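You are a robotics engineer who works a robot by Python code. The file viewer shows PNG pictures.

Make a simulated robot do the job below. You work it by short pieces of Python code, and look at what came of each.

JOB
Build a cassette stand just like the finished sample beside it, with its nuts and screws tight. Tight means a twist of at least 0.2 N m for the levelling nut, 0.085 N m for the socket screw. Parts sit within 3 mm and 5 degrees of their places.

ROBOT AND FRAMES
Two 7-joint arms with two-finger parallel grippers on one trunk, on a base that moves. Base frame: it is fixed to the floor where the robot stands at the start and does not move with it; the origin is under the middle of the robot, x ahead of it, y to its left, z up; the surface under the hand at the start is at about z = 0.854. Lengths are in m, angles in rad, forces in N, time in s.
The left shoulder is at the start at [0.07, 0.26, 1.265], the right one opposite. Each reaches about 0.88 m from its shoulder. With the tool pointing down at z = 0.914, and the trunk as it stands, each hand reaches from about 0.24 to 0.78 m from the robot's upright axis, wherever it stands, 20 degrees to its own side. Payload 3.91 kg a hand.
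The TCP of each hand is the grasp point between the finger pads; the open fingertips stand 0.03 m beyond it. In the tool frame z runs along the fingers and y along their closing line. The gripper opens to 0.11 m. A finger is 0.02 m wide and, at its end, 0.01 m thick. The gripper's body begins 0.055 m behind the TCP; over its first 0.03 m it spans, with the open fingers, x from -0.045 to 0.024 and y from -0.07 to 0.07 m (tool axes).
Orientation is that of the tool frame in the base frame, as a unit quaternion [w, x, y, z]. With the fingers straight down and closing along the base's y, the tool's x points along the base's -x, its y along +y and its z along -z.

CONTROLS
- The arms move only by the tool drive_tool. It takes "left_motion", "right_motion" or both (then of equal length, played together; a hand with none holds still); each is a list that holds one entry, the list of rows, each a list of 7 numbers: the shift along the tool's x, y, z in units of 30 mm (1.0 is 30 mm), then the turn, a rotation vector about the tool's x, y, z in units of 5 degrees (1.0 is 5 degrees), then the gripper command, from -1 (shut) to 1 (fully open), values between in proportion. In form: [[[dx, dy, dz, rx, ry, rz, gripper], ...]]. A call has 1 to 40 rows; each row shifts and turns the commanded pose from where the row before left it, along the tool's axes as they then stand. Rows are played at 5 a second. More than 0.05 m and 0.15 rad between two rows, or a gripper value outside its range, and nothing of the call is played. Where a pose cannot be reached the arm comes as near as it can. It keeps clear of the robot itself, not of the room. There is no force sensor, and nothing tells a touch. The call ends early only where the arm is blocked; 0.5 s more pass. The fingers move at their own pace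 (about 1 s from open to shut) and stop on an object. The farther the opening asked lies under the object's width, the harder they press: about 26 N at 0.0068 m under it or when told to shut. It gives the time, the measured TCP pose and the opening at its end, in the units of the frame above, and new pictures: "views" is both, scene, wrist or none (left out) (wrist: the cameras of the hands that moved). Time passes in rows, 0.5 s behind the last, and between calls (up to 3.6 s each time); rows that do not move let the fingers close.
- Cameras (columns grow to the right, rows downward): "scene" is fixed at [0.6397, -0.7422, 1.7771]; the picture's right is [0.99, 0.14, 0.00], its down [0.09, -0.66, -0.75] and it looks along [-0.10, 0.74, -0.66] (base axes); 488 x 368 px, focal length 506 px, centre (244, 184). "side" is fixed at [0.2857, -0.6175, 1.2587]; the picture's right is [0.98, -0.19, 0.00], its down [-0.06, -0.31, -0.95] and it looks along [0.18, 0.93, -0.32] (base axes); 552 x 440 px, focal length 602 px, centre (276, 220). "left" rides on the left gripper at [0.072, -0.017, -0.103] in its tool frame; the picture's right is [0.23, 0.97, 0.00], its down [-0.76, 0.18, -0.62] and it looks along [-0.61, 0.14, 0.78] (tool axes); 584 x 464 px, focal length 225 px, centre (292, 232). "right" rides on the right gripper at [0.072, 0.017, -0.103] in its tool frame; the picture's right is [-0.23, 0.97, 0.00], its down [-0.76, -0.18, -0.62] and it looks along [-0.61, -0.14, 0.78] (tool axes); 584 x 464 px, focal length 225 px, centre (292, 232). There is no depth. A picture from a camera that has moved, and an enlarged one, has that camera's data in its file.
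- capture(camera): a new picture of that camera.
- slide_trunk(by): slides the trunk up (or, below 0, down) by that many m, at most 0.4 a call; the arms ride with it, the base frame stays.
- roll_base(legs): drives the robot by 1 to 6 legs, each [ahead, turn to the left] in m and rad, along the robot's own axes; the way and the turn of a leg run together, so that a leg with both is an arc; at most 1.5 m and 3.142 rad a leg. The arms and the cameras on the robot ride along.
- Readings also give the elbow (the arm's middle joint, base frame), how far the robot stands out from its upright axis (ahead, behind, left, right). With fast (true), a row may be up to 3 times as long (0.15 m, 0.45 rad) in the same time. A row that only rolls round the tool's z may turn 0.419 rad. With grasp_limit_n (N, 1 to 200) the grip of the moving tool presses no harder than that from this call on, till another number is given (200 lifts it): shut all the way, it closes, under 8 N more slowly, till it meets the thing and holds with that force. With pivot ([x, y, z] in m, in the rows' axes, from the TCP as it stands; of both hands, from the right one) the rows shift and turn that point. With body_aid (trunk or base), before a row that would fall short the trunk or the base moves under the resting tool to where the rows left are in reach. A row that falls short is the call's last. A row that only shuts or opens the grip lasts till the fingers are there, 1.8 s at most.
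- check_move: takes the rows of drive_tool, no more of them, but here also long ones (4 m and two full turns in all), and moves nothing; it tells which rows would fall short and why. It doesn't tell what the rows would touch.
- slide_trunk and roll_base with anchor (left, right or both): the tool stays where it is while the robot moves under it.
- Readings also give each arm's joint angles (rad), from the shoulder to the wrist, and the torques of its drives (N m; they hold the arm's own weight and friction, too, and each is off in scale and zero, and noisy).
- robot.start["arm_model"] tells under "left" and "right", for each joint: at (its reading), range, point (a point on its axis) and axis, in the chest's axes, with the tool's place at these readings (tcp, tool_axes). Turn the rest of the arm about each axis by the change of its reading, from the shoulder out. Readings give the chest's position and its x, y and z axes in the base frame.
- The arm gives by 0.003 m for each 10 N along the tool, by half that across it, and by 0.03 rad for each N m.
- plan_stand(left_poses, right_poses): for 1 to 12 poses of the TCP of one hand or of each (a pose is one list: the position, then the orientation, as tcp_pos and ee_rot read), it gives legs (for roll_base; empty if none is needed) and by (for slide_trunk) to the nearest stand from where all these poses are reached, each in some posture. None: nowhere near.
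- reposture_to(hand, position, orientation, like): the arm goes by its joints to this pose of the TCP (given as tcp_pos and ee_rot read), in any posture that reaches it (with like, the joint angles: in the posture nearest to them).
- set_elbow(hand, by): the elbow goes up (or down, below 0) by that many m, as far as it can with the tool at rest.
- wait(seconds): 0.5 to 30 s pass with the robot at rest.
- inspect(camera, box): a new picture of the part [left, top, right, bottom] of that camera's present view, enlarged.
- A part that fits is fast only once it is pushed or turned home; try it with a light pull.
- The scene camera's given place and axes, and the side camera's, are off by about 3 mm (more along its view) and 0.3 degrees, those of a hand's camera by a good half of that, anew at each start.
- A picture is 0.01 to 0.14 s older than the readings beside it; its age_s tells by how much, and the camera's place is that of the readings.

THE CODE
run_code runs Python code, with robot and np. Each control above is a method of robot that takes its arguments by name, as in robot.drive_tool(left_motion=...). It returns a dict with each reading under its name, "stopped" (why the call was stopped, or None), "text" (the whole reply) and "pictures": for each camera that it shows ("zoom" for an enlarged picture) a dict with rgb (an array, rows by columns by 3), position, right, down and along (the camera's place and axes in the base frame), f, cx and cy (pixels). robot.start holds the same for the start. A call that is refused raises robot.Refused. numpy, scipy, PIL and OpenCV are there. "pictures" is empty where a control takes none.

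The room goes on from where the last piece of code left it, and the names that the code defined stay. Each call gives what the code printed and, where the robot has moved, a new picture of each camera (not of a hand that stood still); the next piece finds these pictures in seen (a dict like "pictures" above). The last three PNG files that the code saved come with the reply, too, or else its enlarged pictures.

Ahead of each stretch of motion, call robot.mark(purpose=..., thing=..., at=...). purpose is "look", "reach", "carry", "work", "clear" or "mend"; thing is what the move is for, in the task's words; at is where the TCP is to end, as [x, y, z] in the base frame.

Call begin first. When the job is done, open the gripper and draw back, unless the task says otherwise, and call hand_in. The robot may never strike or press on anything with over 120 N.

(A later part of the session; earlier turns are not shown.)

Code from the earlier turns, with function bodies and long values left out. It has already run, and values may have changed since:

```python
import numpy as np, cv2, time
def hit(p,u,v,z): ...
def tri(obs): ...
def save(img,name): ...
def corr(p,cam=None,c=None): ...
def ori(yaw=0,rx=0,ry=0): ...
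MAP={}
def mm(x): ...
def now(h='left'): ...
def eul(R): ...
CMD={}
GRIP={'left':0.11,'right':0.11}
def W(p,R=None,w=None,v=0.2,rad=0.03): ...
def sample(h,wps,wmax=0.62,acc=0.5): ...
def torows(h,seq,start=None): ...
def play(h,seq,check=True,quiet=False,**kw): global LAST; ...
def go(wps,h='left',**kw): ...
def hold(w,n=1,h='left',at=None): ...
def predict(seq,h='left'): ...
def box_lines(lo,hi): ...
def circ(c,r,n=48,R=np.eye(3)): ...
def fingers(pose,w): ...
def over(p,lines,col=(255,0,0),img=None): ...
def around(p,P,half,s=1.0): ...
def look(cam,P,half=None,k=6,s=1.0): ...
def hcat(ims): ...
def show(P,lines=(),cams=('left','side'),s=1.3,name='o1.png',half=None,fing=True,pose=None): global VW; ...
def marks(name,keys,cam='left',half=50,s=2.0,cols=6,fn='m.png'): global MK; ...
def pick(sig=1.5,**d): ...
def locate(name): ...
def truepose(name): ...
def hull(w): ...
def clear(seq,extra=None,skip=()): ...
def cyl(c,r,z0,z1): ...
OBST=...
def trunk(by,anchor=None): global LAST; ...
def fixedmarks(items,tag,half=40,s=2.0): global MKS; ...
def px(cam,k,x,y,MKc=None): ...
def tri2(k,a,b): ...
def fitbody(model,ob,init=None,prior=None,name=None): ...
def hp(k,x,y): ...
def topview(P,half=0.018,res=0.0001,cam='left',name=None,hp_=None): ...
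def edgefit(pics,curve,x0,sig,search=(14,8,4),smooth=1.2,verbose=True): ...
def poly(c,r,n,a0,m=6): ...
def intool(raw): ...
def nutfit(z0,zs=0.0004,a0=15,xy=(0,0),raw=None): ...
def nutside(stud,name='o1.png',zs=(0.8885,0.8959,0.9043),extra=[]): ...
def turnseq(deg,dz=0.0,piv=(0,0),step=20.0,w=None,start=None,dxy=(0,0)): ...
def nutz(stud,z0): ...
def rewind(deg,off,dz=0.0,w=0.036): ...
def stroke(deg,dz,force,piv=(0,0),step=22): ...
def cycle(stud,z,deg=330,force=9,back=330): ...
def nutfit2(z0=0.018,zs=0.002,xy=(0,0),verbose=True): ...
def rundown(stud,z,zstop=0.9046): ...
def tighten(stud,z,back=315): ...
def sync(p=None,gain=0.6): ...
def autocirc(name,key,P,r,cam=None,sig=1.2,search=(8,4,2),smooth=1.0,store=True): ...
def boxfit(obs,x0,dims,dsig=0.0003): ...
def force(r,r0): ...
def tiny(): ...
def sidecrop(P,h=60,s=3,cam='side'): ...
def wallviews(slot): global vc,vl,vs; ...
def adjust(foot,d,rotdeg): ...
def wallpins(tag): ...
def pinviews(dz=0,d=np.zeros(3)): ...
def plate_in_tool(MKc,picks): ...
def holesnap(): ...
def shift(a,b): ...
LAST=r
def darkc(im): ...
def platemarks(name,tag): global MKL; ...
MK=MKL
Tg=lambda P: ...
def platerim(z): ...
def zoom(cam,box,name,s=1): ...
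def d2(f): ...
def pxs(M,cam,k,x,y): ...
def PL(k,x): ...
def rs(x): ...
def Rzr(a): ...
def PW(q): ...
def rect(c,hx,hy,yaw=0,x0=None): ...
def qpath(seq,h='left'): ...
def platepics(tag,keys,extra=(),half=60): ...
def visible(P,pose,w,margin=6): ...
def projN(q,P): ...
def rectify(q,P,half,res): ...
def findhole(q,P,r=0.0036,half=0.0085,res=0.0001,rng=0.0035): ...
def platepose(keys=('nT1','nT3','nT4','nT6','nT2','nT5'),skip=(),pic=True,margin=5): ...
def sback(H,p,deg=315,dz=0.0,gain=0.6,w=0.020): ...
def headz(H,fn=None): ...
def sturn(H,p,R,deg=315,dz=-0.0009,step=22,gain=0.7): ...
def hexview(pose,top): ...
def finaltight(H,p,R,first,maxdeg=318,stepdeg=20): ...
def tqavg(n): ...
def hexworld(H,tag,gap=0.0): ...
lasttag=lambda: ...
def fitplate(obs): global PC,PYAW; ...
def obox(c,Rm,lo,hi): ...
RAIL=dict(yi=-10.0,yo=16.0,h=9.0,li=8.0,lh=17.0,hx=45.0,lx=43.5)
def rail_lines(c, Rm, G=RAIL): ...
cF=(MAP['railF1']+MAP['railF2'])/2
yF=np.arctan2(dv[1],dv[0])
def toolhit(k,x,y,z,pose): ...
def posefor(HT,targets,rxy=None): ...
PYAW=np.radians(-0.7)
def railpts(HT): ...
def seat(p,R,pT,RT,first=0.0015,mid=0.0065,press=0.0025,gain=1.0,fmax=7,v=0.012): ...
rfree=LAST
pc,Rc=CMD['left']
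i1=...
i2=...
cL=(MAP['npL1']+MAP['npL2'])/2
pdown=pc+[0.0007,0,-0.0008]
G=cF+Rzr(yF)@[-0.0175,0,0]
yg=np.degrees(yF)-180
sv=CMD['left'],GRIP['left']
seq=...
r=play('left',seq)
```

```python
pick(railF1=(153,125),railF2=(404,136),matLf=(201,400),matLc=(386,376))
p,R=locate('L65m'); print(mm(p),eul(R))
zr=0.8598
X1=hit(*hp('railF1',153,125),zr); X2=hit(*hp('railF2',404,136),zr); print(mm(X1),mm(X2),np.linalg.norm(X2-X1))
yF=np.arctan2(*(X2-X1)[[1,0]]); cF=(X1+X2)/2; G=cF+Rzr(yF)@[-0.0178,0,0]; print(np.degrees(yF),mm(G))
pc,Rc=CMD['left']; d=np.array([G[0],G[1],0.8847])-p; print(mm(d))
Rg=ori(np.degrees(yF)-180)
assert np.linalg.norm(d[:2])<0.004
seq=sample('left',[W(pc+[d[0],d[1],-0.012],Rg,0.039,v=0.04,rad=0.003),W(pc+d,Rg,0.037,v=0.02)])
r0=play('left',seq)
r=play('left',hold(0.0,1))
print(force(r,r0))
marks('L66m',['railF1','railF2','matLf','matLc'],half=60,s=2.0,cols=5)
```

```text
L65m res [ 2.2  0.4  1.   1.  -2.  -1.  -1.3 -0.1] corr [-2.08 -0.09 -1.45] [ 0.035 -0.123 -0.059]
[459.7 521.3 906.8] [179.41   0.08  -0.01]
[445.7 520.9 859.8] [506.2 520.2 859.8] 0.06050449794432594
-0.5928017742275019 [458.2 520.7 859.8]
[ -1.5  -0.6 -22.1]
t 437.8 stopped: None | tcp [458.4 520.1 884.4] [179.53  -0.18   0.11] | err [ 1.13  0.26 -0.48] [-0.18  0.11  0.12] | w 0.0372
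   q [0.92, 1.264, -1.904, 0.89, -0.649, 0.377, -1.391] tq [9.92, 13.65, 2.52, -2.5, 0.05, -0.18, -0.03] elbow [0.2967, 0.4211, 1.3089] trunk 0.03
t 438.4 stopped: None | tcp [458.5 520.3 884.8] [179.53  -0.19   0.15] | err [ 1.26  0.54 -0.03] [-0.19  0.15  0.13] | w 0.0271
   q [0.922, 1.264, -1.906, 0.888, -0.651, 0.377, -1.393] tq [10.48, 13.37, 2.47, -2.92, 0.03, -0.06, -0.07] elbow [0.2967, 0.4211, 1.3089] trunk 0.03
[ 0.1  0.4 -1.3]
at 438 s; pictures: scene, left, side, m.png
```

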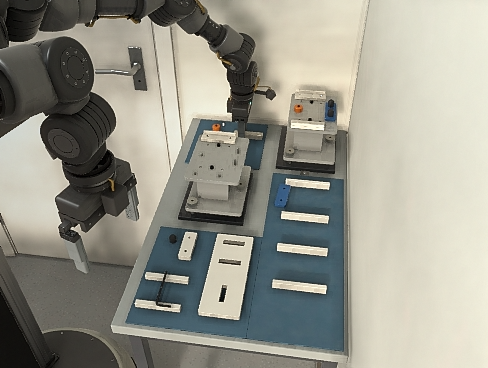

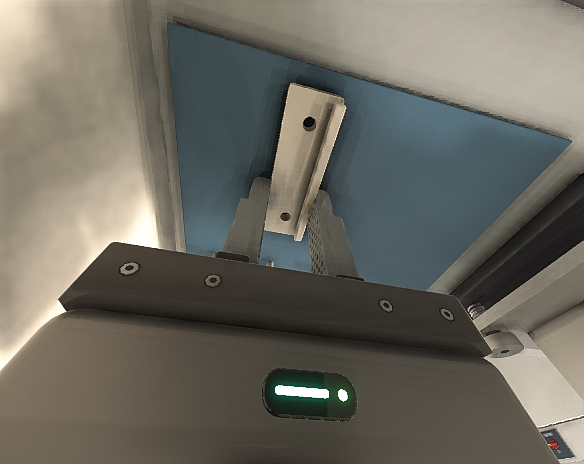

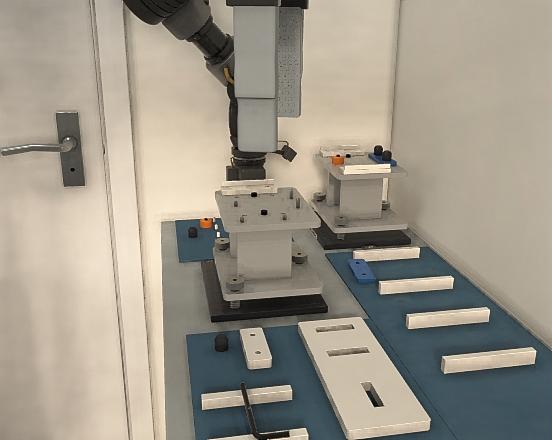

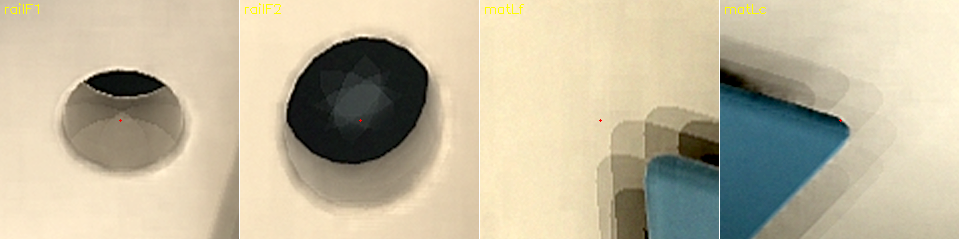

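```python
p,R=truepose('L66m')
for z in (0.0235,0.0245):
    HT=[toolhit('railF1',123,121,z,(p,R)),toolhit('railF2',363,122,z-0.0001,(p,R))]; print([mm(h) for h in HT],np.linalg.norm(HT[1]-HT[0]))
HT=[toolhit('railF1',123,121,0.0243,(p,R)),toolhit('railF2',363,122,0.0242,(p,R))]
tg=[MAP['npR1']+[0,0,0.0012],MAP['npR2']+[0,0,0.0012]]
pT,RT=posefor(HT,tg); print(mm(pT),eul(RT))
OBST.pop('railF')
pc,Rc=CMD['left']
seq=sample('left',[W(pc+[0,0,0.02],Rc,0.0,v=0.08,rad=0.008),W([0.445,0.47,0.985],Rc,0.0,v=0.2,rad=0.03),W([0.425,0.385,1.056],RT,0.0,v=0.2,rad=0.03),W(pT+[0,0.01,0.036],RT,0.0,v=0.2,rad=0.015),W(pT+[0,0,0.019],RT,0.0,v=0.05,rad=0.004),W(pT+[0,0,0.012],RT,0.0,v=0.013)])
predict(seq); clear([(a,b,0.027) for a,b,w in seq[1:]],extra=railpts(HT))
Q=qpath(seq); print(min(q[4] for q,e in Q)); assert max(e for q,e in Q)<1e-4
```

```text
[array([-11.7,  -0.1,  23.5]), array([48. , -0.2, 23.4])] 0.059664800692002314
[array([-12.4,   0. ,  24.5]), array([47.8, -0.1, 24.4])] 0.060139918270083324
[ 406.8  165.1 1020.3] [179.17   0.     0.1 ]
rows 18 max elbow y 0.477 max ik err 0.0000 end q [ 1.33  1.16 -1.68  2.16 -1.34 -0.26 -0.27] end elbow [0.353 0.385 1.356]
clearance mm: {'npR2': (np.float64(4.3), 16), 'npR1': (np.float64(4.4), 16), 'scrT5': (np.float64(11.2), 16), 'top': (np.float64(11.8), 16), 'wallB': (np.float64(15.9), 16), 'railL': (np.float64(18.8), 7), 'npB1': (np.float64(20.6), 8), 'npB2': (np.float64(22.4), 9), 'table': (np.float64(24.9), 0), 'wallL': (np.float64(25.6), 0), 'npO': (np.float64(28.3), 9), 'scrT2': (np.float64(29.9), 8)}
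-1.3886362701755102
at 438 s; pictures: none, as the robot has not moved
```

```python
robot.mark(purpose='carry',thing='right guide rail',at=[float(x) for x in pT])
r=play('left',seq)
p,R=now()
marks('L67m',['nT1','nT3','nT6','npB1','npB2','npO',('h1',p+R@HT[0]),('h2',p+R@HT[1]),'npR2'],half=60,s=2.0,cols=5)
save(over(corr(look('side',(MAP['npR1']+MAP['npR2'])/2+[0,0,0.006],half=(44,22),s=2.5)),[circ(p+R@h,0.0036) for h in HT]+[circ(MAP[k],0.002) for k in('npR1','npR2')]),'a.png')
```

```text
t 442.5 stopped: None | tcp [ 406.8  165.9 1033.4] [178.96   0.07   0.27] | err [-0.02  0.85  1.09] [ 0.06  0.18 -0.21] | w 0.0271
   q [1.501, 1.145, -1.906, 2.173, -1.255, -0.243, -0.257] tq [14.1, 0.88, 6.18, 1.22, 0.1, -0.19, 0.0] elbow [0.3597, 0.3792, 1.3759] trunk 0.03
at 443 s; pictures: scene, left, side, m.png, a.png
```

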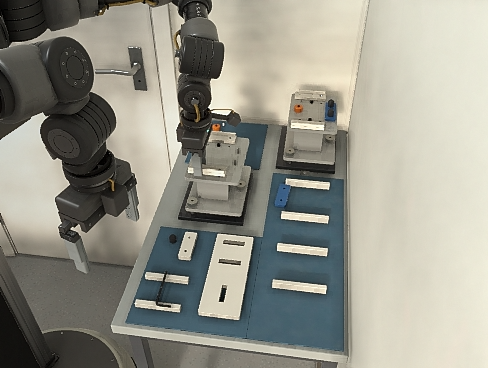

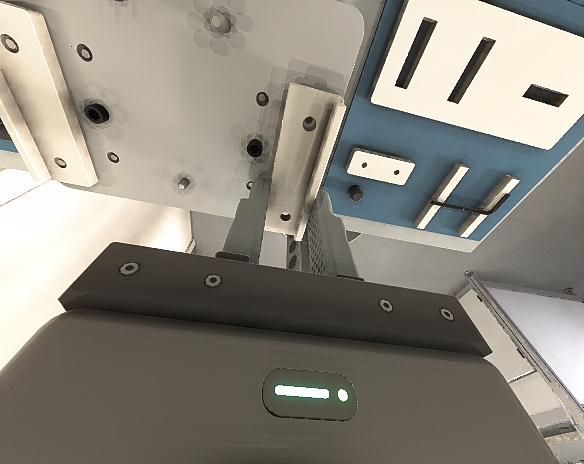

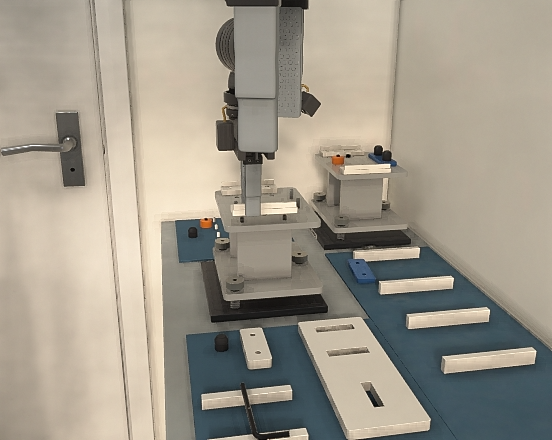

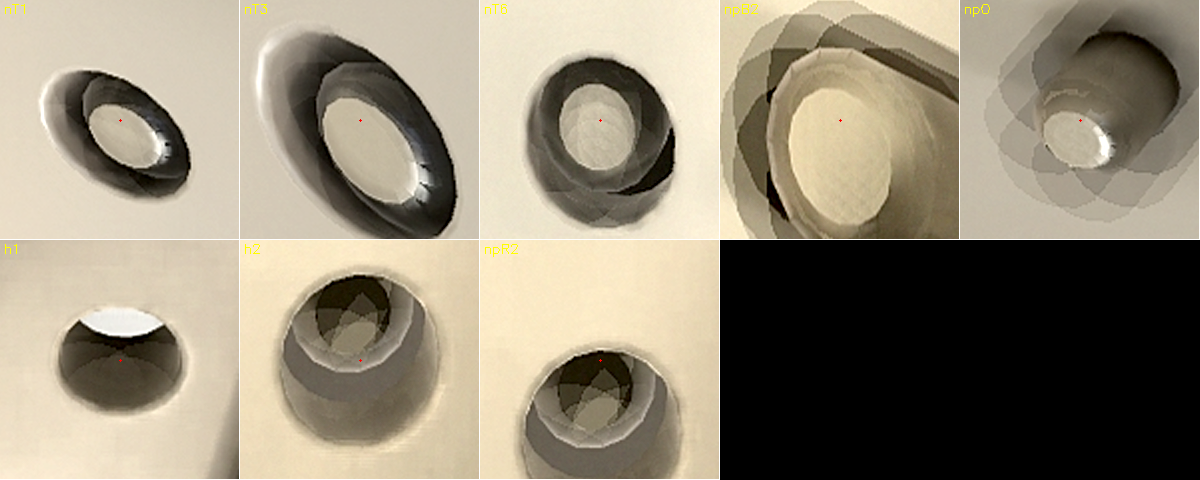

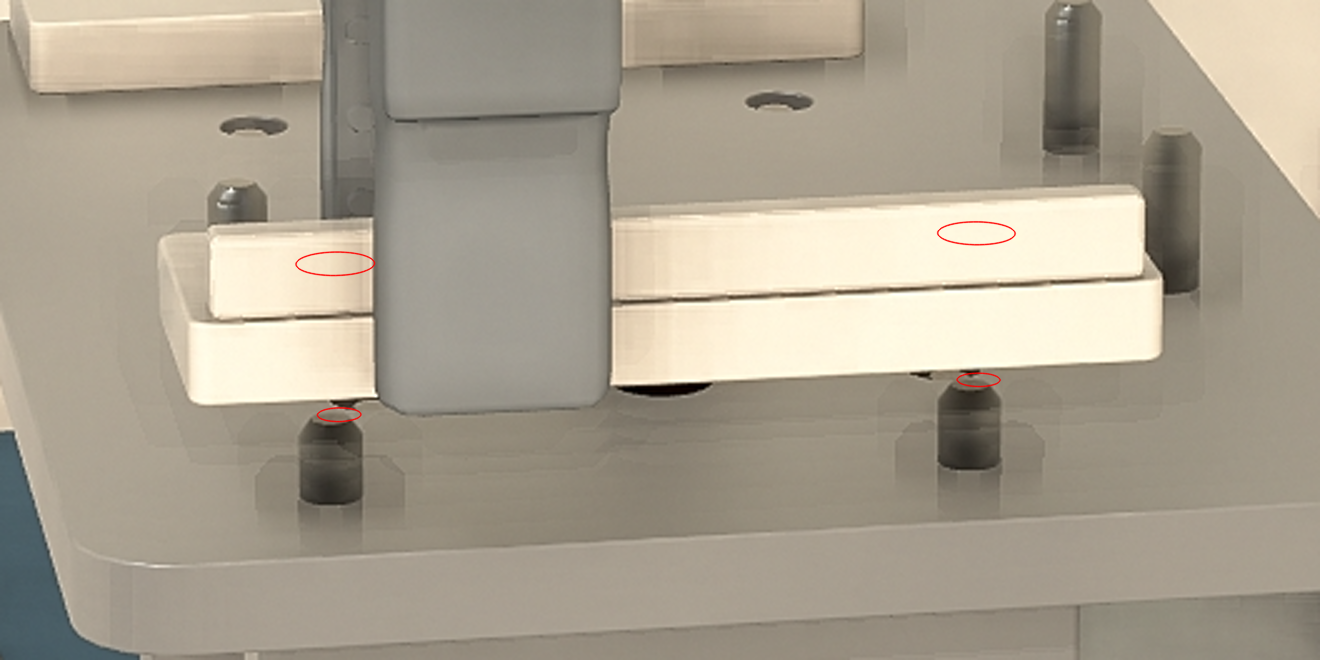

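```python
MK67=dict(MK); MK67['tiles']=dict(MK['tiles'])
keys=['nT1','nT3','npO','npR1','npR2','npB1','npB2']
fixedmarks([(k,MAP[k]) for k in keys],'F68',half=36,s=2.5); MKS_a={k:dict(v) for k,v in MKS.items()}
```

```text
at 443 s; pictures: f.png
```

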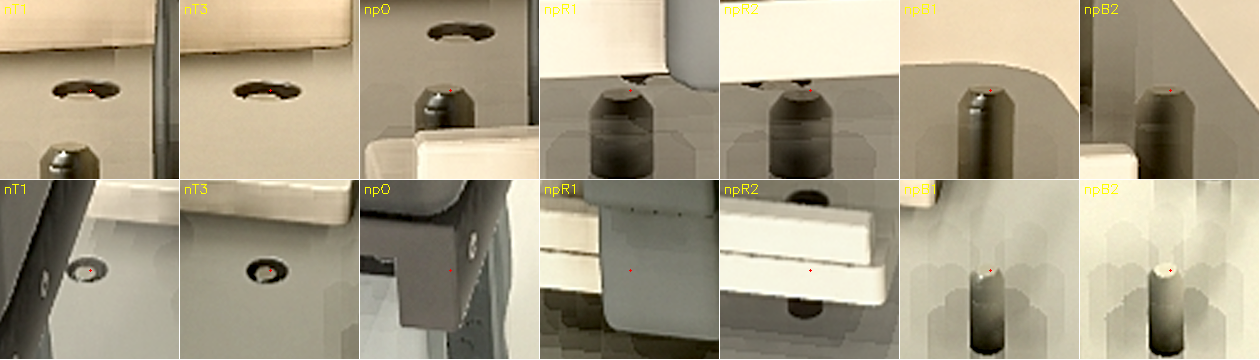

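```python
obs=[]
for k,(x,y) in dict(nT1=(86,90.5),nT3=(267,91),npO=(445,89.5),npR1=(621.5,93.5),npR2=(801,93.5),npB1=(987,90),npB2=(1165,90.5)).items(): obs.append((k,pxs(MKS_a,'side',k,x,y)))
for k,(x,y) in dict(nT1=(87,270),nT3=(267.5,270.5),npB1=(986,270.5),npB2=(1165,270.5)).items(): obs.append((k,pxs(MKS_a,'scene',k,x,y)))
fitplate(obs)
MK=MK67
pick(nT1=(115,134),nT3=(356,137),nT6=(601,141),npB2=(839,157),npO=(1074,141))
p,R=locate('L67m'); print(mm(p),eul(R))
HT=[toolhit('h1',121,360,HT[0][2],(p,R)),toolhit('h2',360,358,HT[1][2],(p,R))]; print([mm(h) for h in HT],np.linalg.norm(HT[1]-HT[0]))
for h,k in zip(HT,('npR1','npR2')): print(k,'off',mm(MAP[k]-(p+R@h)))
print('pin R2 by hand cam',mm(hit(*hp('npR2',595,391),MAP['npR2'][2])),mm(MAP['npR2']))
tg=[MAP['npR1']+[0,0,0.0008],MAP['npR2']+[0,0,0.0008]]
pT,RT=posefor(HT,tg); print(mm(pT),eul(RT),mm(pT-p))
assert np.linalg.norm((pT-p)[:2])<0.0025
rfree=LAST
ok=seat(p,R,pT,RT,mid=0.007,press=0.004)
p,R=now()
marks('L69m',[('h1',p+R@HT[0]),('h2',p+R@HT[1])],half=60,s=2.0,cols=4)
save(over(corr(look('side',(MAP['npR1']+MAP['npR2'])/2,half=(44,22),s=2.5)),rail_lines((MAP['npR1']+MAP['npR2'])/2+[0,0,0.0005],Rzr(PYAW+np.pi),dict(RAIL,h=8.3))[:12]),'a.png')
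```

```text
[429.8 238.8 987.1] -0.9011872705409446 [ 0.1  0.  -0.1  0.  -0.2  0.5 -0.1 -1.   0.4 -0.8 -0.3  0.5 -0.2  0.4  0.2  0.1 -0.1  0.2  0.3  0.3  0.2  0.3]
L67m res [-0.3  0.3  0.3  0.8 -1.   1.5  0.6 -1.3  0.2 -1.3] corr [ 0.26 -0.55  0.38] [-0.007  0.01   0.003]
[ 407.   165.7 1032.8] [178.96   0.05   0.28]
[array([-12.2,   0.1,  24.3]), array([47.9, -0.1, 24.2])] 0.060109124989838815
npR1 off [ -1.1  -0.7 -13.7]
npR2 off [ -1.   -0.8 -13.5]
pin R2 by hand cam [453.7 164.2 994.9] [453.9 164.2 994.9]
[ 406.   165.  1019.9] [178.89   0.     0.1 ] [ -1.1  -0.7 -12.9]
t 443.6 stopped: None | tcp [ 406.7  165.2 1026.4] [178.93   0.12  -0.18] | err [0.97 0.81 1.1 ] [ 0.17 -0.1  -0.18] | w 0.0271
   q [1.48, 1.14, -1.909, 2.169, -1.237, -0.269, -0.258] tq [14.61, 1.38, 6.02, 1.66, 0.05, -0.19, -0.05] elbow [0.3607, 0.3751, 1.3732] trunk 0.03
F [ 0.3 -0.2 -1.3]
t 445.1 stopped: None | tcp [ 407.1  164.  1018.2] [178.94   0.13   0.01] | err [ 1.33 -0.38  2.69] [ 0.18  0.09 -0.16] | w 0.0271
   q [1.463, 1.136, -1.911, 2.152, -1.222, -0.276, -0.276] tq [11.57, 1.42, 4.41, 1.26, 0.37, -0.17, -0.08] elbow [0.3665, 0.376, 1.3698] trunk 0.03
F [0.2 0.9 8.7]
at 445 s; pictures: scene, left, side, m.png, a.png
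```

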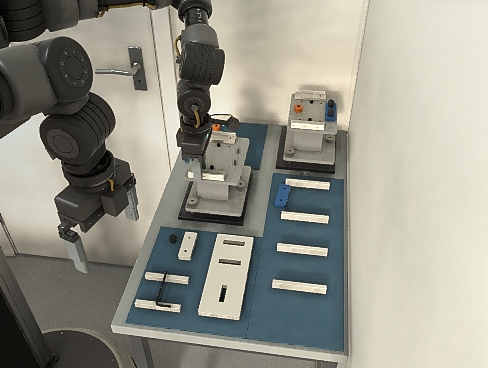

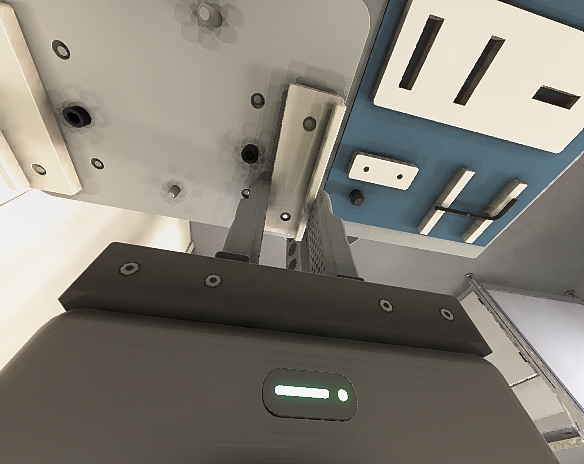

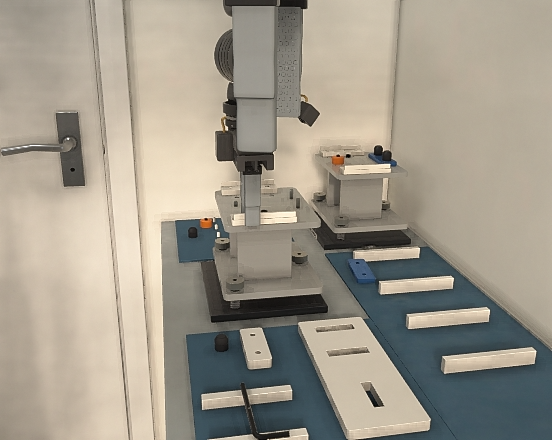

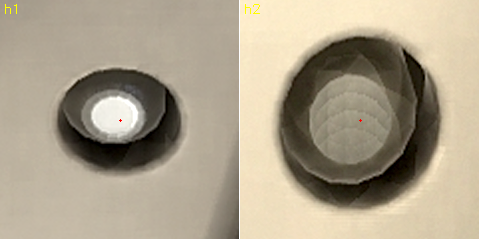

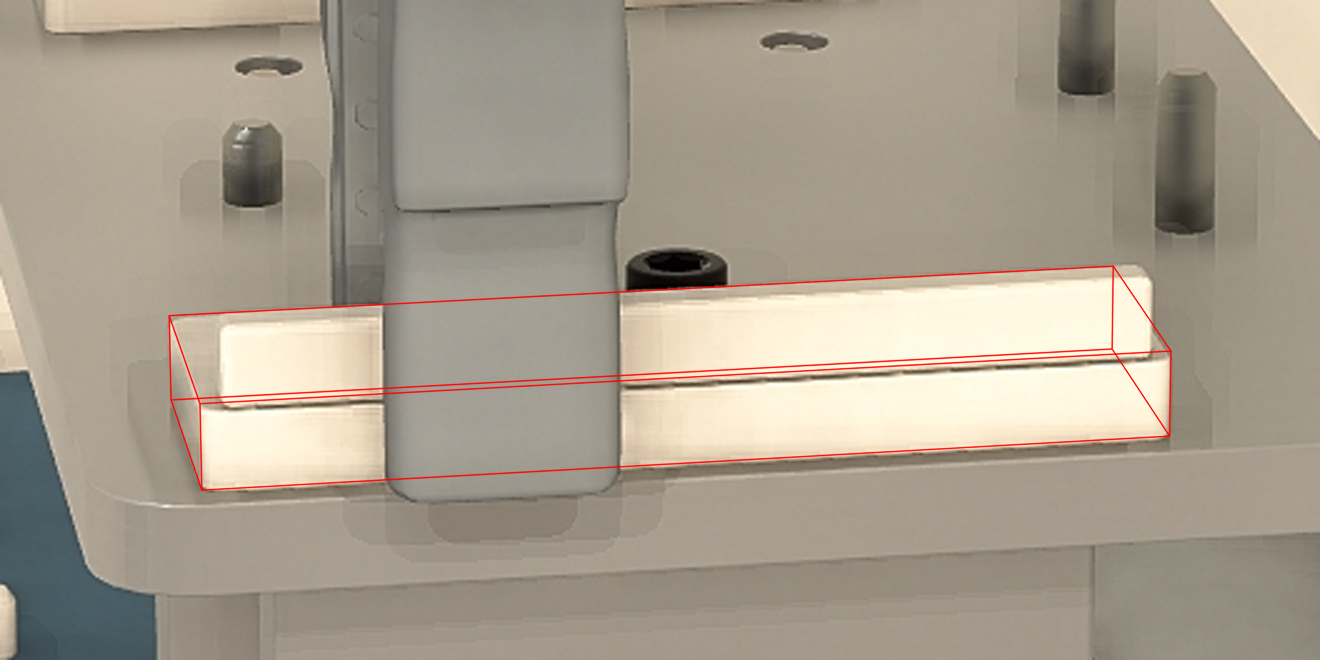

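```python
B0=np.array([0.60,0.243,0.86])
pa=look('side',B0,half=(30,22),s=2.5); pb=look('scene',B0,half=(22,22),s=2.5)
save(hcat([pa['rgb'],pb['rgb']]),'a.png'); print(pa['rgb'].shape)
Bs=np.array([0.716,0.477,0.996])
save(hcat([look('side',Bs+[0,0,0.005],half=(30,22),s=2.5)['rgb'],look('scene',Bs+[0,0,0.005],half=(22,22),s=2.5)['rgb']]),'b.png')
```

```text
(660, 900, 3)
at 445 s; pictures: a.png, b.png
```

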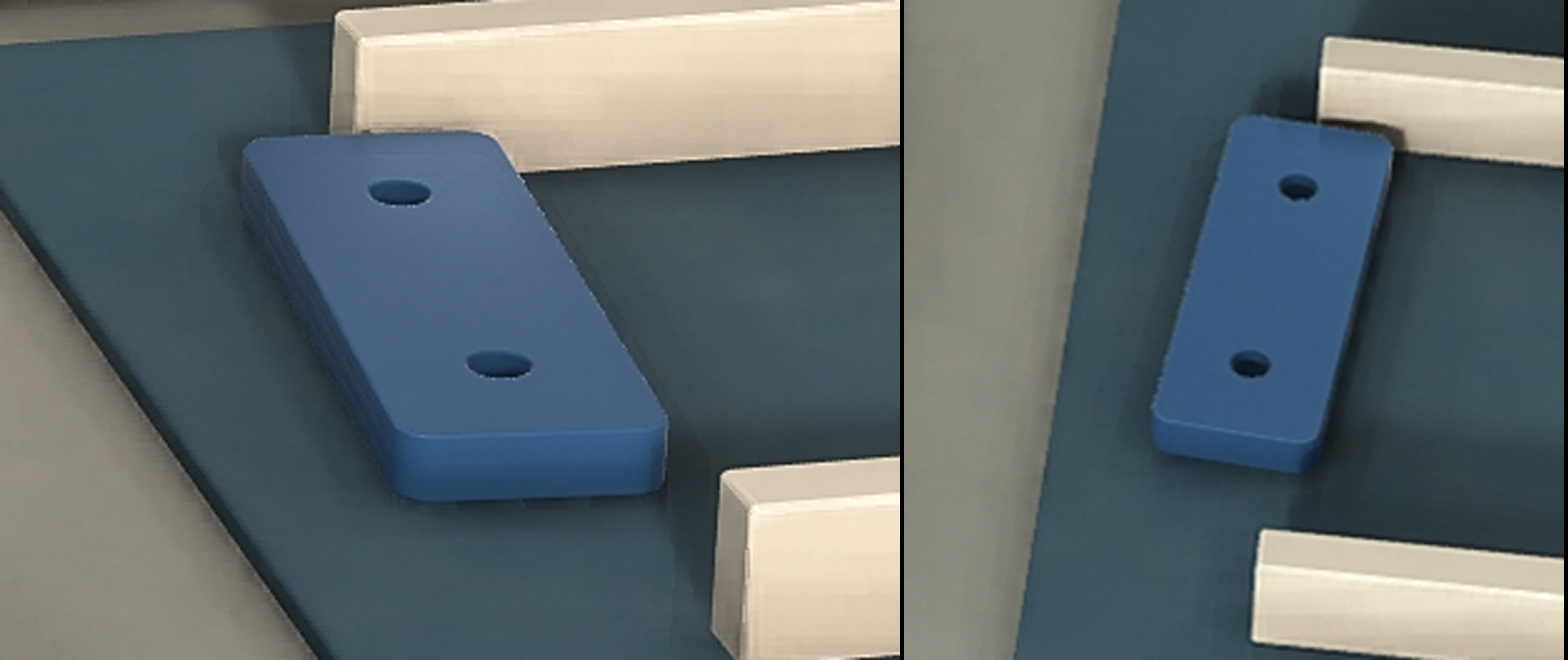

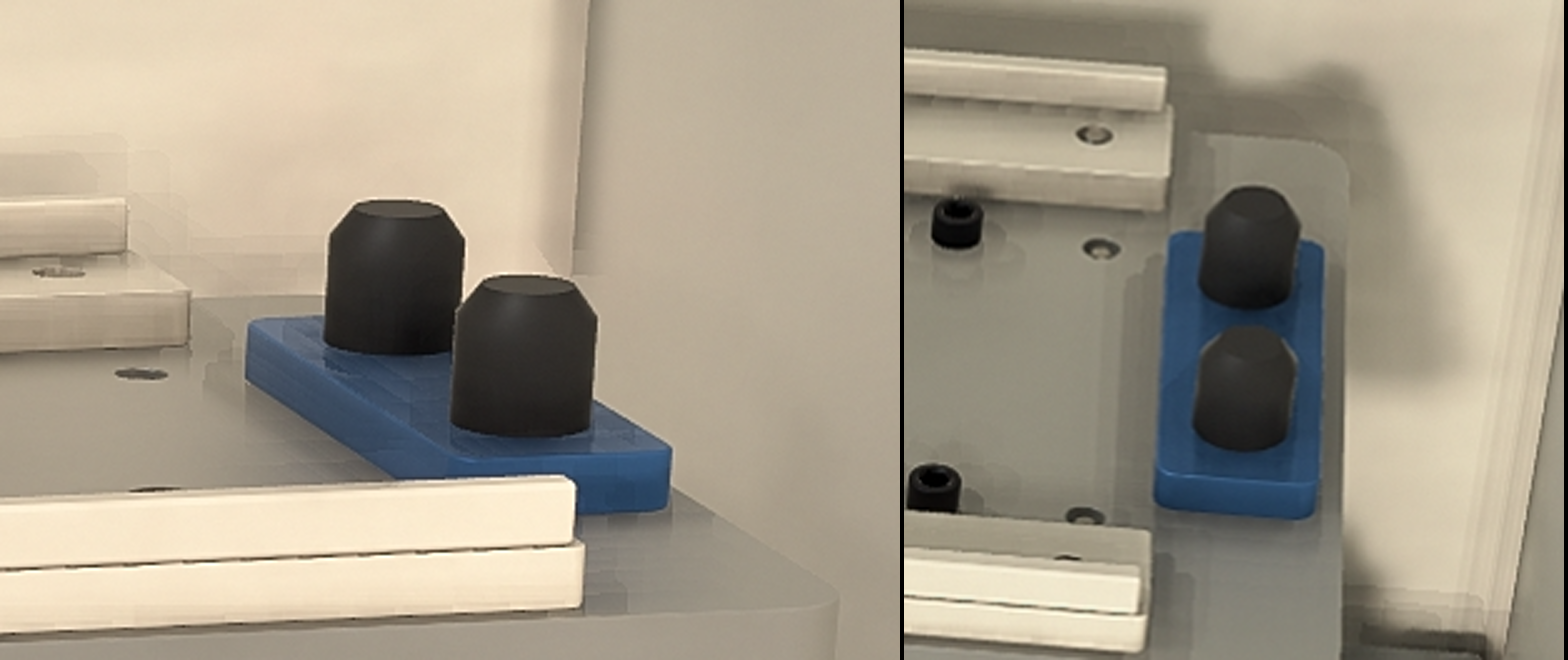

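```python
qa,qb=corr(pa),corr(pb)
Xa,e1=tri([(qa,399.5,192.5),(qb,394,187.5)]); Xb,e2=tri([(qa,499.5,364.5),(qb,346.5,364)]); print(mm(Xa),mm(Xb),e1,e2,np.linalg.norm(Xa-Xb))
MAP['blue1']=Xa; MAP['blue2']=Xb; cB=(Xa+Xb)/2; aB=np.degrees(np.arctan2(*(Xa-Xb)[[1,0]])); print(mm(cB),aB)
for nm,(u,v) in dict(sk1a=(1323-904,38),sk1b=(1320-904,68),sk2a=(1261-904,530),sk2b=(1255-904,563)).items(): print(nm,mm(hit(qb,u,v,0.8695)))
for nm,(u,v) in dict(c1=(1234-904,113),c2=(1398-904,134),c3=(1149-904,420),c4=(1316-904,445)).items(): print(nm,mm(hit(qb,u,v,cB[2])))
OBST['skid1']=([0.600,0.290,0.85],[0.72,0.306,0.8705]); OBST['skid2']=([0.612,0.160,0.85],[0.73,0.185,0.8705])
cR=(MAP['npR1']+MAP['npR2'])/2
OBST['railR']=([cR[0]-.0455,cR[1]-.0145,0.987],[cR[0]+.0455,cR[1]+.0145,1.004])
for k in('npR1','npR2'): OBST.pop(k)
pc,Rc=CMD['left']; pu=pc+[0,0,0.003]; yg=aB-180
sv=CMD['left'],GRIP['left']; CMD['left']=(pu,Rc); GRIP['left']=0.037
G=cB.copy()
seq=sample('left',[W(pu+[0,0,0.032],ori(-178),0.038,v=0.12,rad=0.012),W([0.535,0.215,1.045],ori(-135),0.044,v=0.2,rad=0.03),W([G[0],G[1],0.985],ori(yg-8),0.046,v=0.2,rad=0.035),W([G[0],G[1],0.94],ori(yg),0.046,v=0.15,rad=0.01),W([G[0],G[1],0.912],ori(yg),0.046,v=0.1,rad=0.005),W([G[0],G[1],0.902],ori(yg),0.046,v=0.025)],wmax=0.68)
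CMD['left'],GRIP['left']=sv
predict(seq); clear(seq[1:])
for (p_,R_,w_),(q,e) in zip(seq,qpath(seq)): print(mm(p_),np.round(eul(R_),1),round(w_,3),q.round(2),round(e,4))
print(robot.check_move(left_motion=[torows('left',seq+[(np.r_[G[:2],0.883],ori(yg),0.04)])])['text'])
```

```text
[607.6 284.5 859.8] [603.  236.7 859.7] [0.01, 0.01] [0.04, 0.04] 0.048068742839980465
[605.3 260.6 859.8] 84.46045591825444
sk1a [609.3 315.5 869.5]
sk1b [609.4 307.  869.5]
sk2a [608.6 185.1 869.5]
sk2b [608.3 177.  869.5]
c1 [594.3 303.5 859.8]
c2 [624.6 301.7 859.8]
c3 [586.4 219.9 859.8]
c4 [616.1 217.5 859.8]
rows 17 max elbow y 0.384 max ik err 0.0000 end q [ 1.2   0.83 -1.85  0.85 -0.98  0.15  0.35] end elbow [0.404 0.287 1.291]
clearance mm: {'sample': (np.float64(13.2), 12), 'npB2': (np.float64(13.7), 4), 'railR': (np.float64(14.4), 2), 'top': (np.float64(19.5), 6), 'table': (np.float64(19.8), 15), 'skid1': (np.float64(21.2), 15), 'scrT5': (np.float64(25.7), 2), 'npB1': (np.float64(29.7), 4)}
[ 405.8  164.3 1028.2] [180.   -0.   -0.1] 0.037 [ 1.48  1.14 -1.9   2.16 -1.24 -0.26 -0.25] 0.0
[ 410.2  166.1 1048.7] [-177.    0.    0.] 0.038 [ 1.54  1.16 -1.89  2.18 -1.29 -0.21 -0.18] 0.0
[ 431.7  174.5 1049.4] [-169.4    0.     0. ] 0.039 [ 1.54  1.16 -1.88  2.1  -1.29 -0.17 -0.13] 0.0
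[ 454.9  183.6 1048.4] [-161.7    0.     0. ] 0.04 [ 1.54  1.16 -1.87  2.   -1.28 -0.14 -0.09] 0.0
[ 478.   192.7 1047.4] [-154.    0.    0.] 0.041 [ 1.54  1.15 -1.86  1.9  -1.27 -0.11 -0.04] 0.0
[ 501.1  201.7 1046.4] [-146.3    0.     0. ] 0.042 [ 1.54  1.13 -1.86  1.79 -1.27 -0.08  0.01] 0.0
[ 523.6  211.  1043.9] [-138.6    0.     0. ] 0.044 [ 1.53  1.11 -1.85  1.68 -1.26 -0.05  0.06] 0.0
[ 543.6  221.1 1035.9] [-130.9    0.     0. ] 0.044 [ 1.51  1.09 -1.85  1.57 -1.24 -0.03  0.11] 0.0
[ 561.4  232.1 1022.5] [-123.2    0.     0. ] 0.045 [ 1.48  1.06 -1.85  1.45 -1.21 -0.    0.16] 0.0
[ 578.6  243.3 1007.8] [-115.5    0.     0. ] 0.045 [ 1.44  1.03 -1.85  1.32 -1.18  0.03  0.21] 0.0
[595.2 254.1 992.8] [-107.8    0.     0. ] 0.046 [ 1.4   0.98 -1.85  1.18 -1.15  0.07  0.26] 0.0
[604.6 260.2 971.4] [-101.2    0.     0. ] 0.046 [ 1.35  0.94 -1.84  1.07 -1.11  0.1   0.31] 0.0
[605.3 260.6 943.1] [-96.1   0.    0. ] 0.046 [ 1.28  0.9  -1.84  0.99 -1.06  0.11  0.37] 0.0
[605.3 260.6 923.1] [-95.5   0.    0. ] 0.046 [ 1.24  0.87 -1.84  0.93 -1.02  0.13  0.36] 0.0
[605.3 260.6 911.3] [-95.5   0.    0. ] 0.046 [ 1.22  0.85 -1.85  0.89 -1.    0.14  0.35] 0.0
[605.3 260.6 906.3] [-95.5   0.    0. ] 0.046 [ 1.21  0.84 -1.85  0.87 -0.99  0.15  0.35] 0.0
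[605.3 260.6 902. ] [-95.5   0.    0. ] 0.046 [ 1.2   0.83 -1.85  0.85 -0.98  0.15  0.35] 0.0
every row is in reach
at 445 s; pictures: scene, side
```

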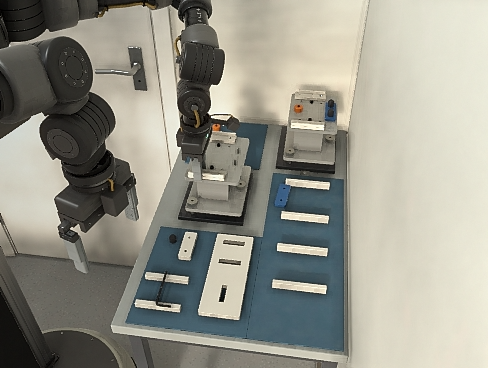

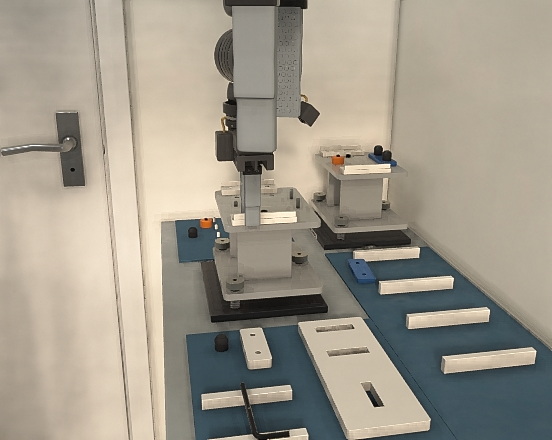

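```python
uB=(Xa-Xb)/np.linalg.norm(Xa-Xb); G=cB-0.008*uB
robot.mark(purpose='clear',thing='right guide rail',at=[float(pu[0]),float(pu[1]),1.05])
play('left',[(pu,Rc,0.037)]*2,quiet=True)
seq=sample('left',[W(pu+[0,0,0.033],ori(-178),0.038,v=0.12,rad=0.012),W([0.535,0.21,1.047],ori(-135),0.044,v=0.2,rad=0.03),W([G[0],G[1],0.985],ori(yg-8),0.046,v=0.2,rad=0.035),W([G[0],G[1],0.94],ori(yg),0.046,v=0.15,rad=0.01),W([G[0],G[1],0.912],ori(yg),0.046,v=0.1,rad=0.005),W([G[0],G[1],0.902],ori(yg),0.046,v=0.025)],wmax=0.68)
clear(seq[1:])
robot.mark(purpose='reach',thing='blue block',at=[float(G[0]),float(G[1]),0.884])
r=play('left',seq)
marks('L70m',['blue1','blue2','matFc','nF','matRc'],half=60,s=2.0,cols=5)
show(cB,[circ(Xa,0.0036),circ(Xb,0.0036)],half=(60,60),s=1.0,cams=('left','side'))
```

```text
clearance mm: {'npB2': (np.float64(15.2), 5), 'railR': (np.float64(15.6), 0), 'table': (np.float64(19.8), 15), 'top': (np.float64(21.2), 6), 'sample': (np.float64(21.2), 12), 'scrT5': (np.float64(26.8), 0), 'skid1': (np.float64(29.2), 15)}
t 449.8 stopped: None | tcp [604.3 253.1 902.9] [-95.81  -0.19   0.01] | err [-0.19  0.49  0.94] [-0.19  0.01 -0.27] | w 0.0451
   q [1.196, 0.843, -1.813, 0.897, -1.002, 0.117, 0.358] tq [20.62, 6.0, 4.45, -0.76, 0.12, -0.17, -0.02] elbow [0.4064, 0.2897, 1.2913] trunk 0.03
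panel x offsets [0, 724]
at 450 s; pictures: scene, left, side, m.png, o1.png
```

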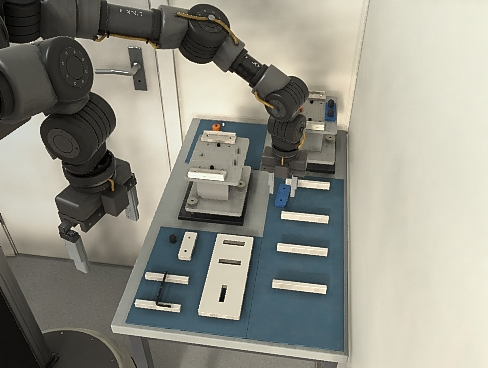

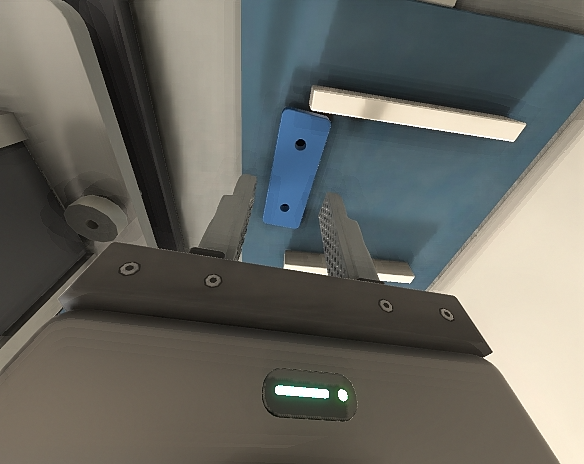

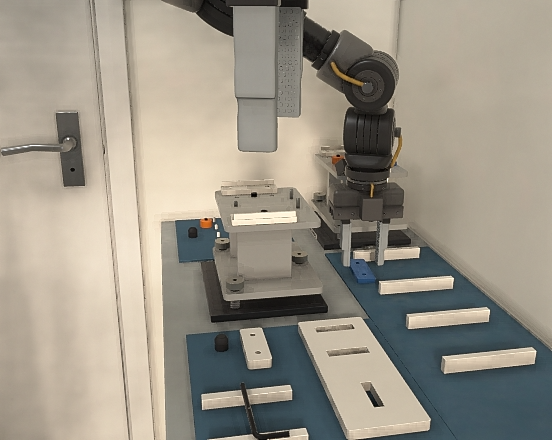

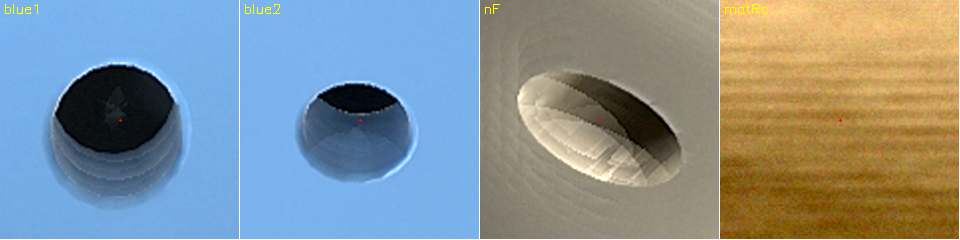

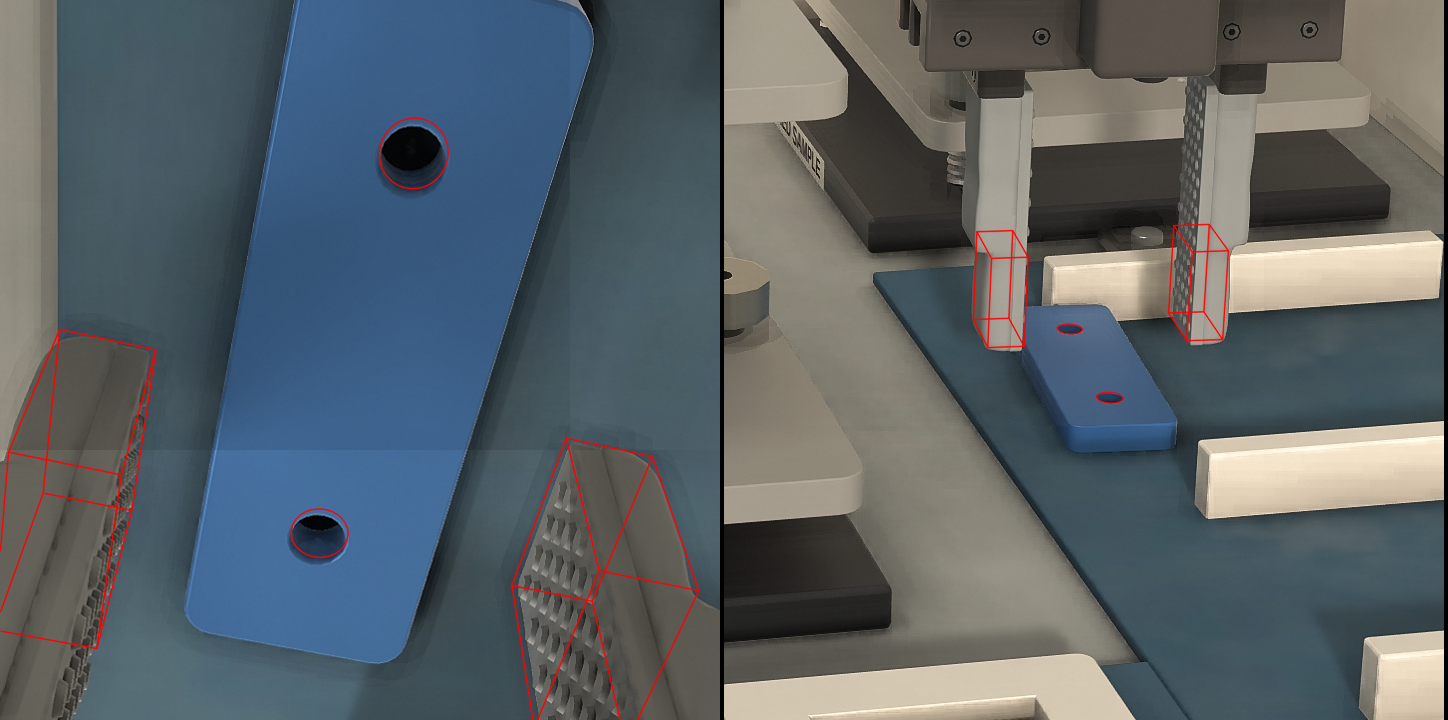

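```python
pick(blue1=(118,135),blue2=(356,132),nF=(600,129))
p,R=locate('L70m'); print(mm(p),eul(R))
pc,Rc=CMD['left']; d=np.array([G[0],G[1],0.8843])-p; print(mm(d))
Rg=ori(yg+0.15)
assert np.linalg.norm(d[:2])<0.004
seq=sample('left',[W(pc+[d[0],d[1],-0.009],Rg,0.042,v=0.035,rad=0.003),W(pc+d,Rg,0.040,v=0.02)])
r0=play('left',seq)
r=play('left',hold(0.0,1))
print(force(r,r0))
marks('L71m',['blue1','blue2','nF'],half=60,s=2.0,cols=5)
```

```text
L70m res [-0.4 -0.5  0.4 -0.6  0.1  0.7] corr [ 0.17 -0.55 -0.25] [ 0.022  0.011 -0.039]
[604.4 253.8 902.8] [-95.77  -0.17   0.03]
[  0.1  -1.1 -18.5]
t 451.7 stopped: None | tcp [605.2 251.9 884.4] [-95.2   -0.21   0.05] | err [0.54 0.4  0.82] [-0.21  0.05  0.19] | w 0.0401
   q [1.155, 0.801, -1.817, 0.819, -0.97, 0.143, 0.344] tq [20.2, 6.06, 3.88, -0.78, 0.01, -0.01, -0.05] elbow [0.4063, 0.2762, 1.2764] trunk 0.03
t 452.2 stopped: None | tcp [604.8 251.8 884.8] [-95.45  -0.21  -0.12] | err [0.22 0.26 1.25] [-0.21 -0.12 -0.06] | w 0.0291
   q [1.155, 0.806, -1.817, 0.827, -0.967, 0.138, 0.342] tq [19.07, 5.56, 3.3, -0.53, -0.25, -0.05, 0.01] elbow [0.4066, 0.2795, 1.2782] trunk 0.03
[ 0.8 -0.2  1.9]
at 452 s; pictures: scene, left, side, m.png
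```

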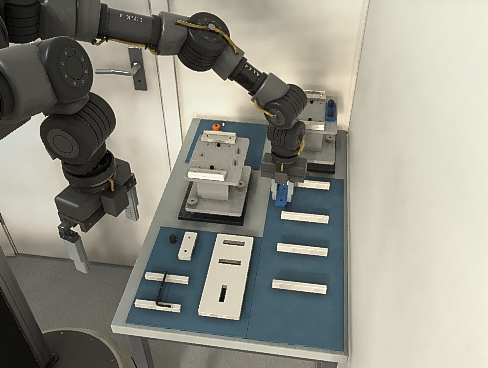

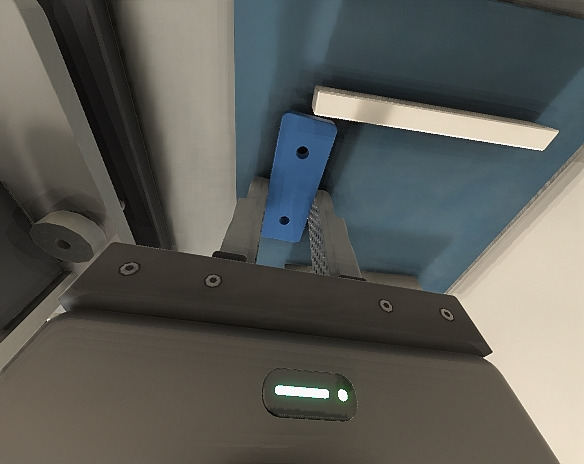

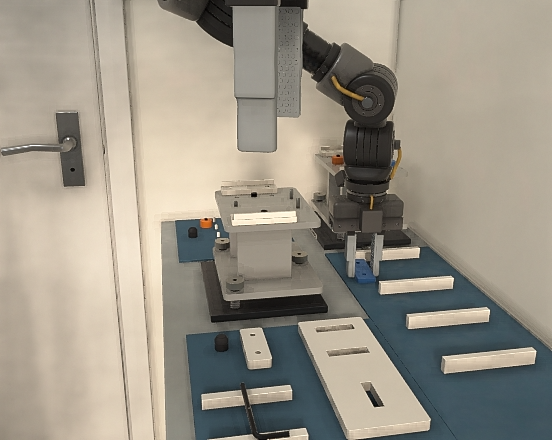

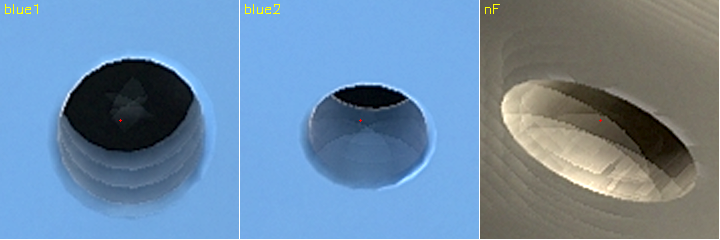

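```python
pick(blue1=(132,137),blue2=(367,137),nF=(599,141))
p,R=locate('L71m'); print(mm(p),eul(R))
X1=hit(*hp('blue1',132,137),0.8598); X2=hit(*hp('blue2',367,137),0.8598); print(mm(X1),mm(X2),np.linalg.norm(X2-X1))
HT=[R.T@(X1-p),R.T@(X2-p)]; print([mm(h) for h in HT])
tg=[MAP['npB1']+[0,0,-0.0076],MAP['npB2']+[0,0,-0.0076]]
pT,RT=posefor(HT,tg); print(mm(pT),eul(RT))
c=(HT[0]+HT[1])/2; bp=np.array([[c[0]+x,y,c[2]+z] for x in np.linspace(-.043,.043,19) for y in np.linspace(-.015,.015,7) for z in(0.0082,0)])
pc,Rc=CMD['left']
seq=sample('left',[W(pc+[0,-0.002,0.025],Rc,0.0,v=0.08,rad=0.008),W([0.59,0.243,1.0],Rc,0.0,v=0.2,rad=0.03),W([0.555,0.238,1.056],RT,0.0,v=0.2,rad=0.025),W(pT+[0.004,0,0.037],RT,0.0,v=0.15,rad=0.008),W(pT+[0,0,0.026],RT,0.0,v=0.05,rad=0.003),W(pT+[0,0,0.0198],RT,0.0,v=0.013)])
predict(seq); clear([(a,b,0.029) for a,b,w in seq],extra=bp); clear([(a,b,0.029) for a,b,w in seq[1:-4]],extra=bp)
robot.mark(purpose='carry',thing='blue block',at=[float(x) for x in pT])
r=play('left',seq)
p,R=now()
marks('L72m',['nT1','nT3','nT4','nT6','npO',('h1',p+R@HT[0]),('h2',p+R@HT[1]),'npB1'],half=60,s=2.0,cols=4)
save(over(corr(look('side',(MAP['npB1']+MAP['npB2'])/2+[0,0,0.003],half=(34,22),s=2.5)),[circ(p+R@h,0.0036) for h in HT]+[circ(MAP[k],0.002) for k in('npB1','npB2')]),'a.png')
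```

```text
L71m res [-0.5 -0.2  0.2 -0.4  0.2  0.3] corr [-0.46 -0.88  0.46] [ 0.02   0.003 -0.022]
[604.3 252.1 883.9] [-95.43  -0.19  -0.1 ]
[607.7 284.5 859.8] [602.9 236.6 859.8] 0.04808971946291451
[array([32.6,  0.2, 24. ]), array([-15.5,   0. ,  24.1])]
[ 484.8  229.4 1019.3] [-90.66  -0.18   0.  ]
rows 13 max elbow y 0.402 max ik err 0.0000 end q [ 1.4   1.23 -1.69  1.83 -1.31 -0.12  0.91] end elbow [0.338 0.401 1.368]
clearance mm: {'skid1': (np.float64(-7.4), 0), 'npB1': (np.float64(4.0), 12), 'npB2': (np.float64(4.2), 12), 'table': (np.float64(8.0), 0), 'railR': (np.float64(16.2), 12), 'railL': (np.float64(17.9), 12), 'top': (np.float64(19.5), 12), 'wallA': (np.float64(21.2), 12), 'wallB': (np.float64(21.5), 12), 'sample': (np.float64(23.1), 0), 'skid2': (np.float64(29.3), 1)}
clearance mm: {'skid1': (np.float64(4.9), 0), 'npB1': (np.float64(20.7), 7), 'npB2': (np.float64(20.8), 7), 'table': (np.float64(23.2), 0), 'sample': (np.float64(24.3), 0), 'railR': (np.float64(26.3), 7), 'railL': (np.float64(26.5), 7), 'skid2': (np.float64(29.3), 0)}
t 455.1 stopped: None | tcp [ 484.9  230.3 1039.6] [-90.86  -0.3    0.25] | err [0.11 0.91 0.5 ] [-0.13  0.24 -0.2 ] | w 0.0291
   q [1.492, 1.218, -1.815, 1.833, -1.271, -0.101, 0.925] tq [15.11, 1.2, 7.06, 0.48, 0.08, -0.11, -0.1] elbow [0.3437, 0.3961, 1.3787] trunk 0.03
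at 455 s; pictures: scene, left, side, m.png, a.png
```

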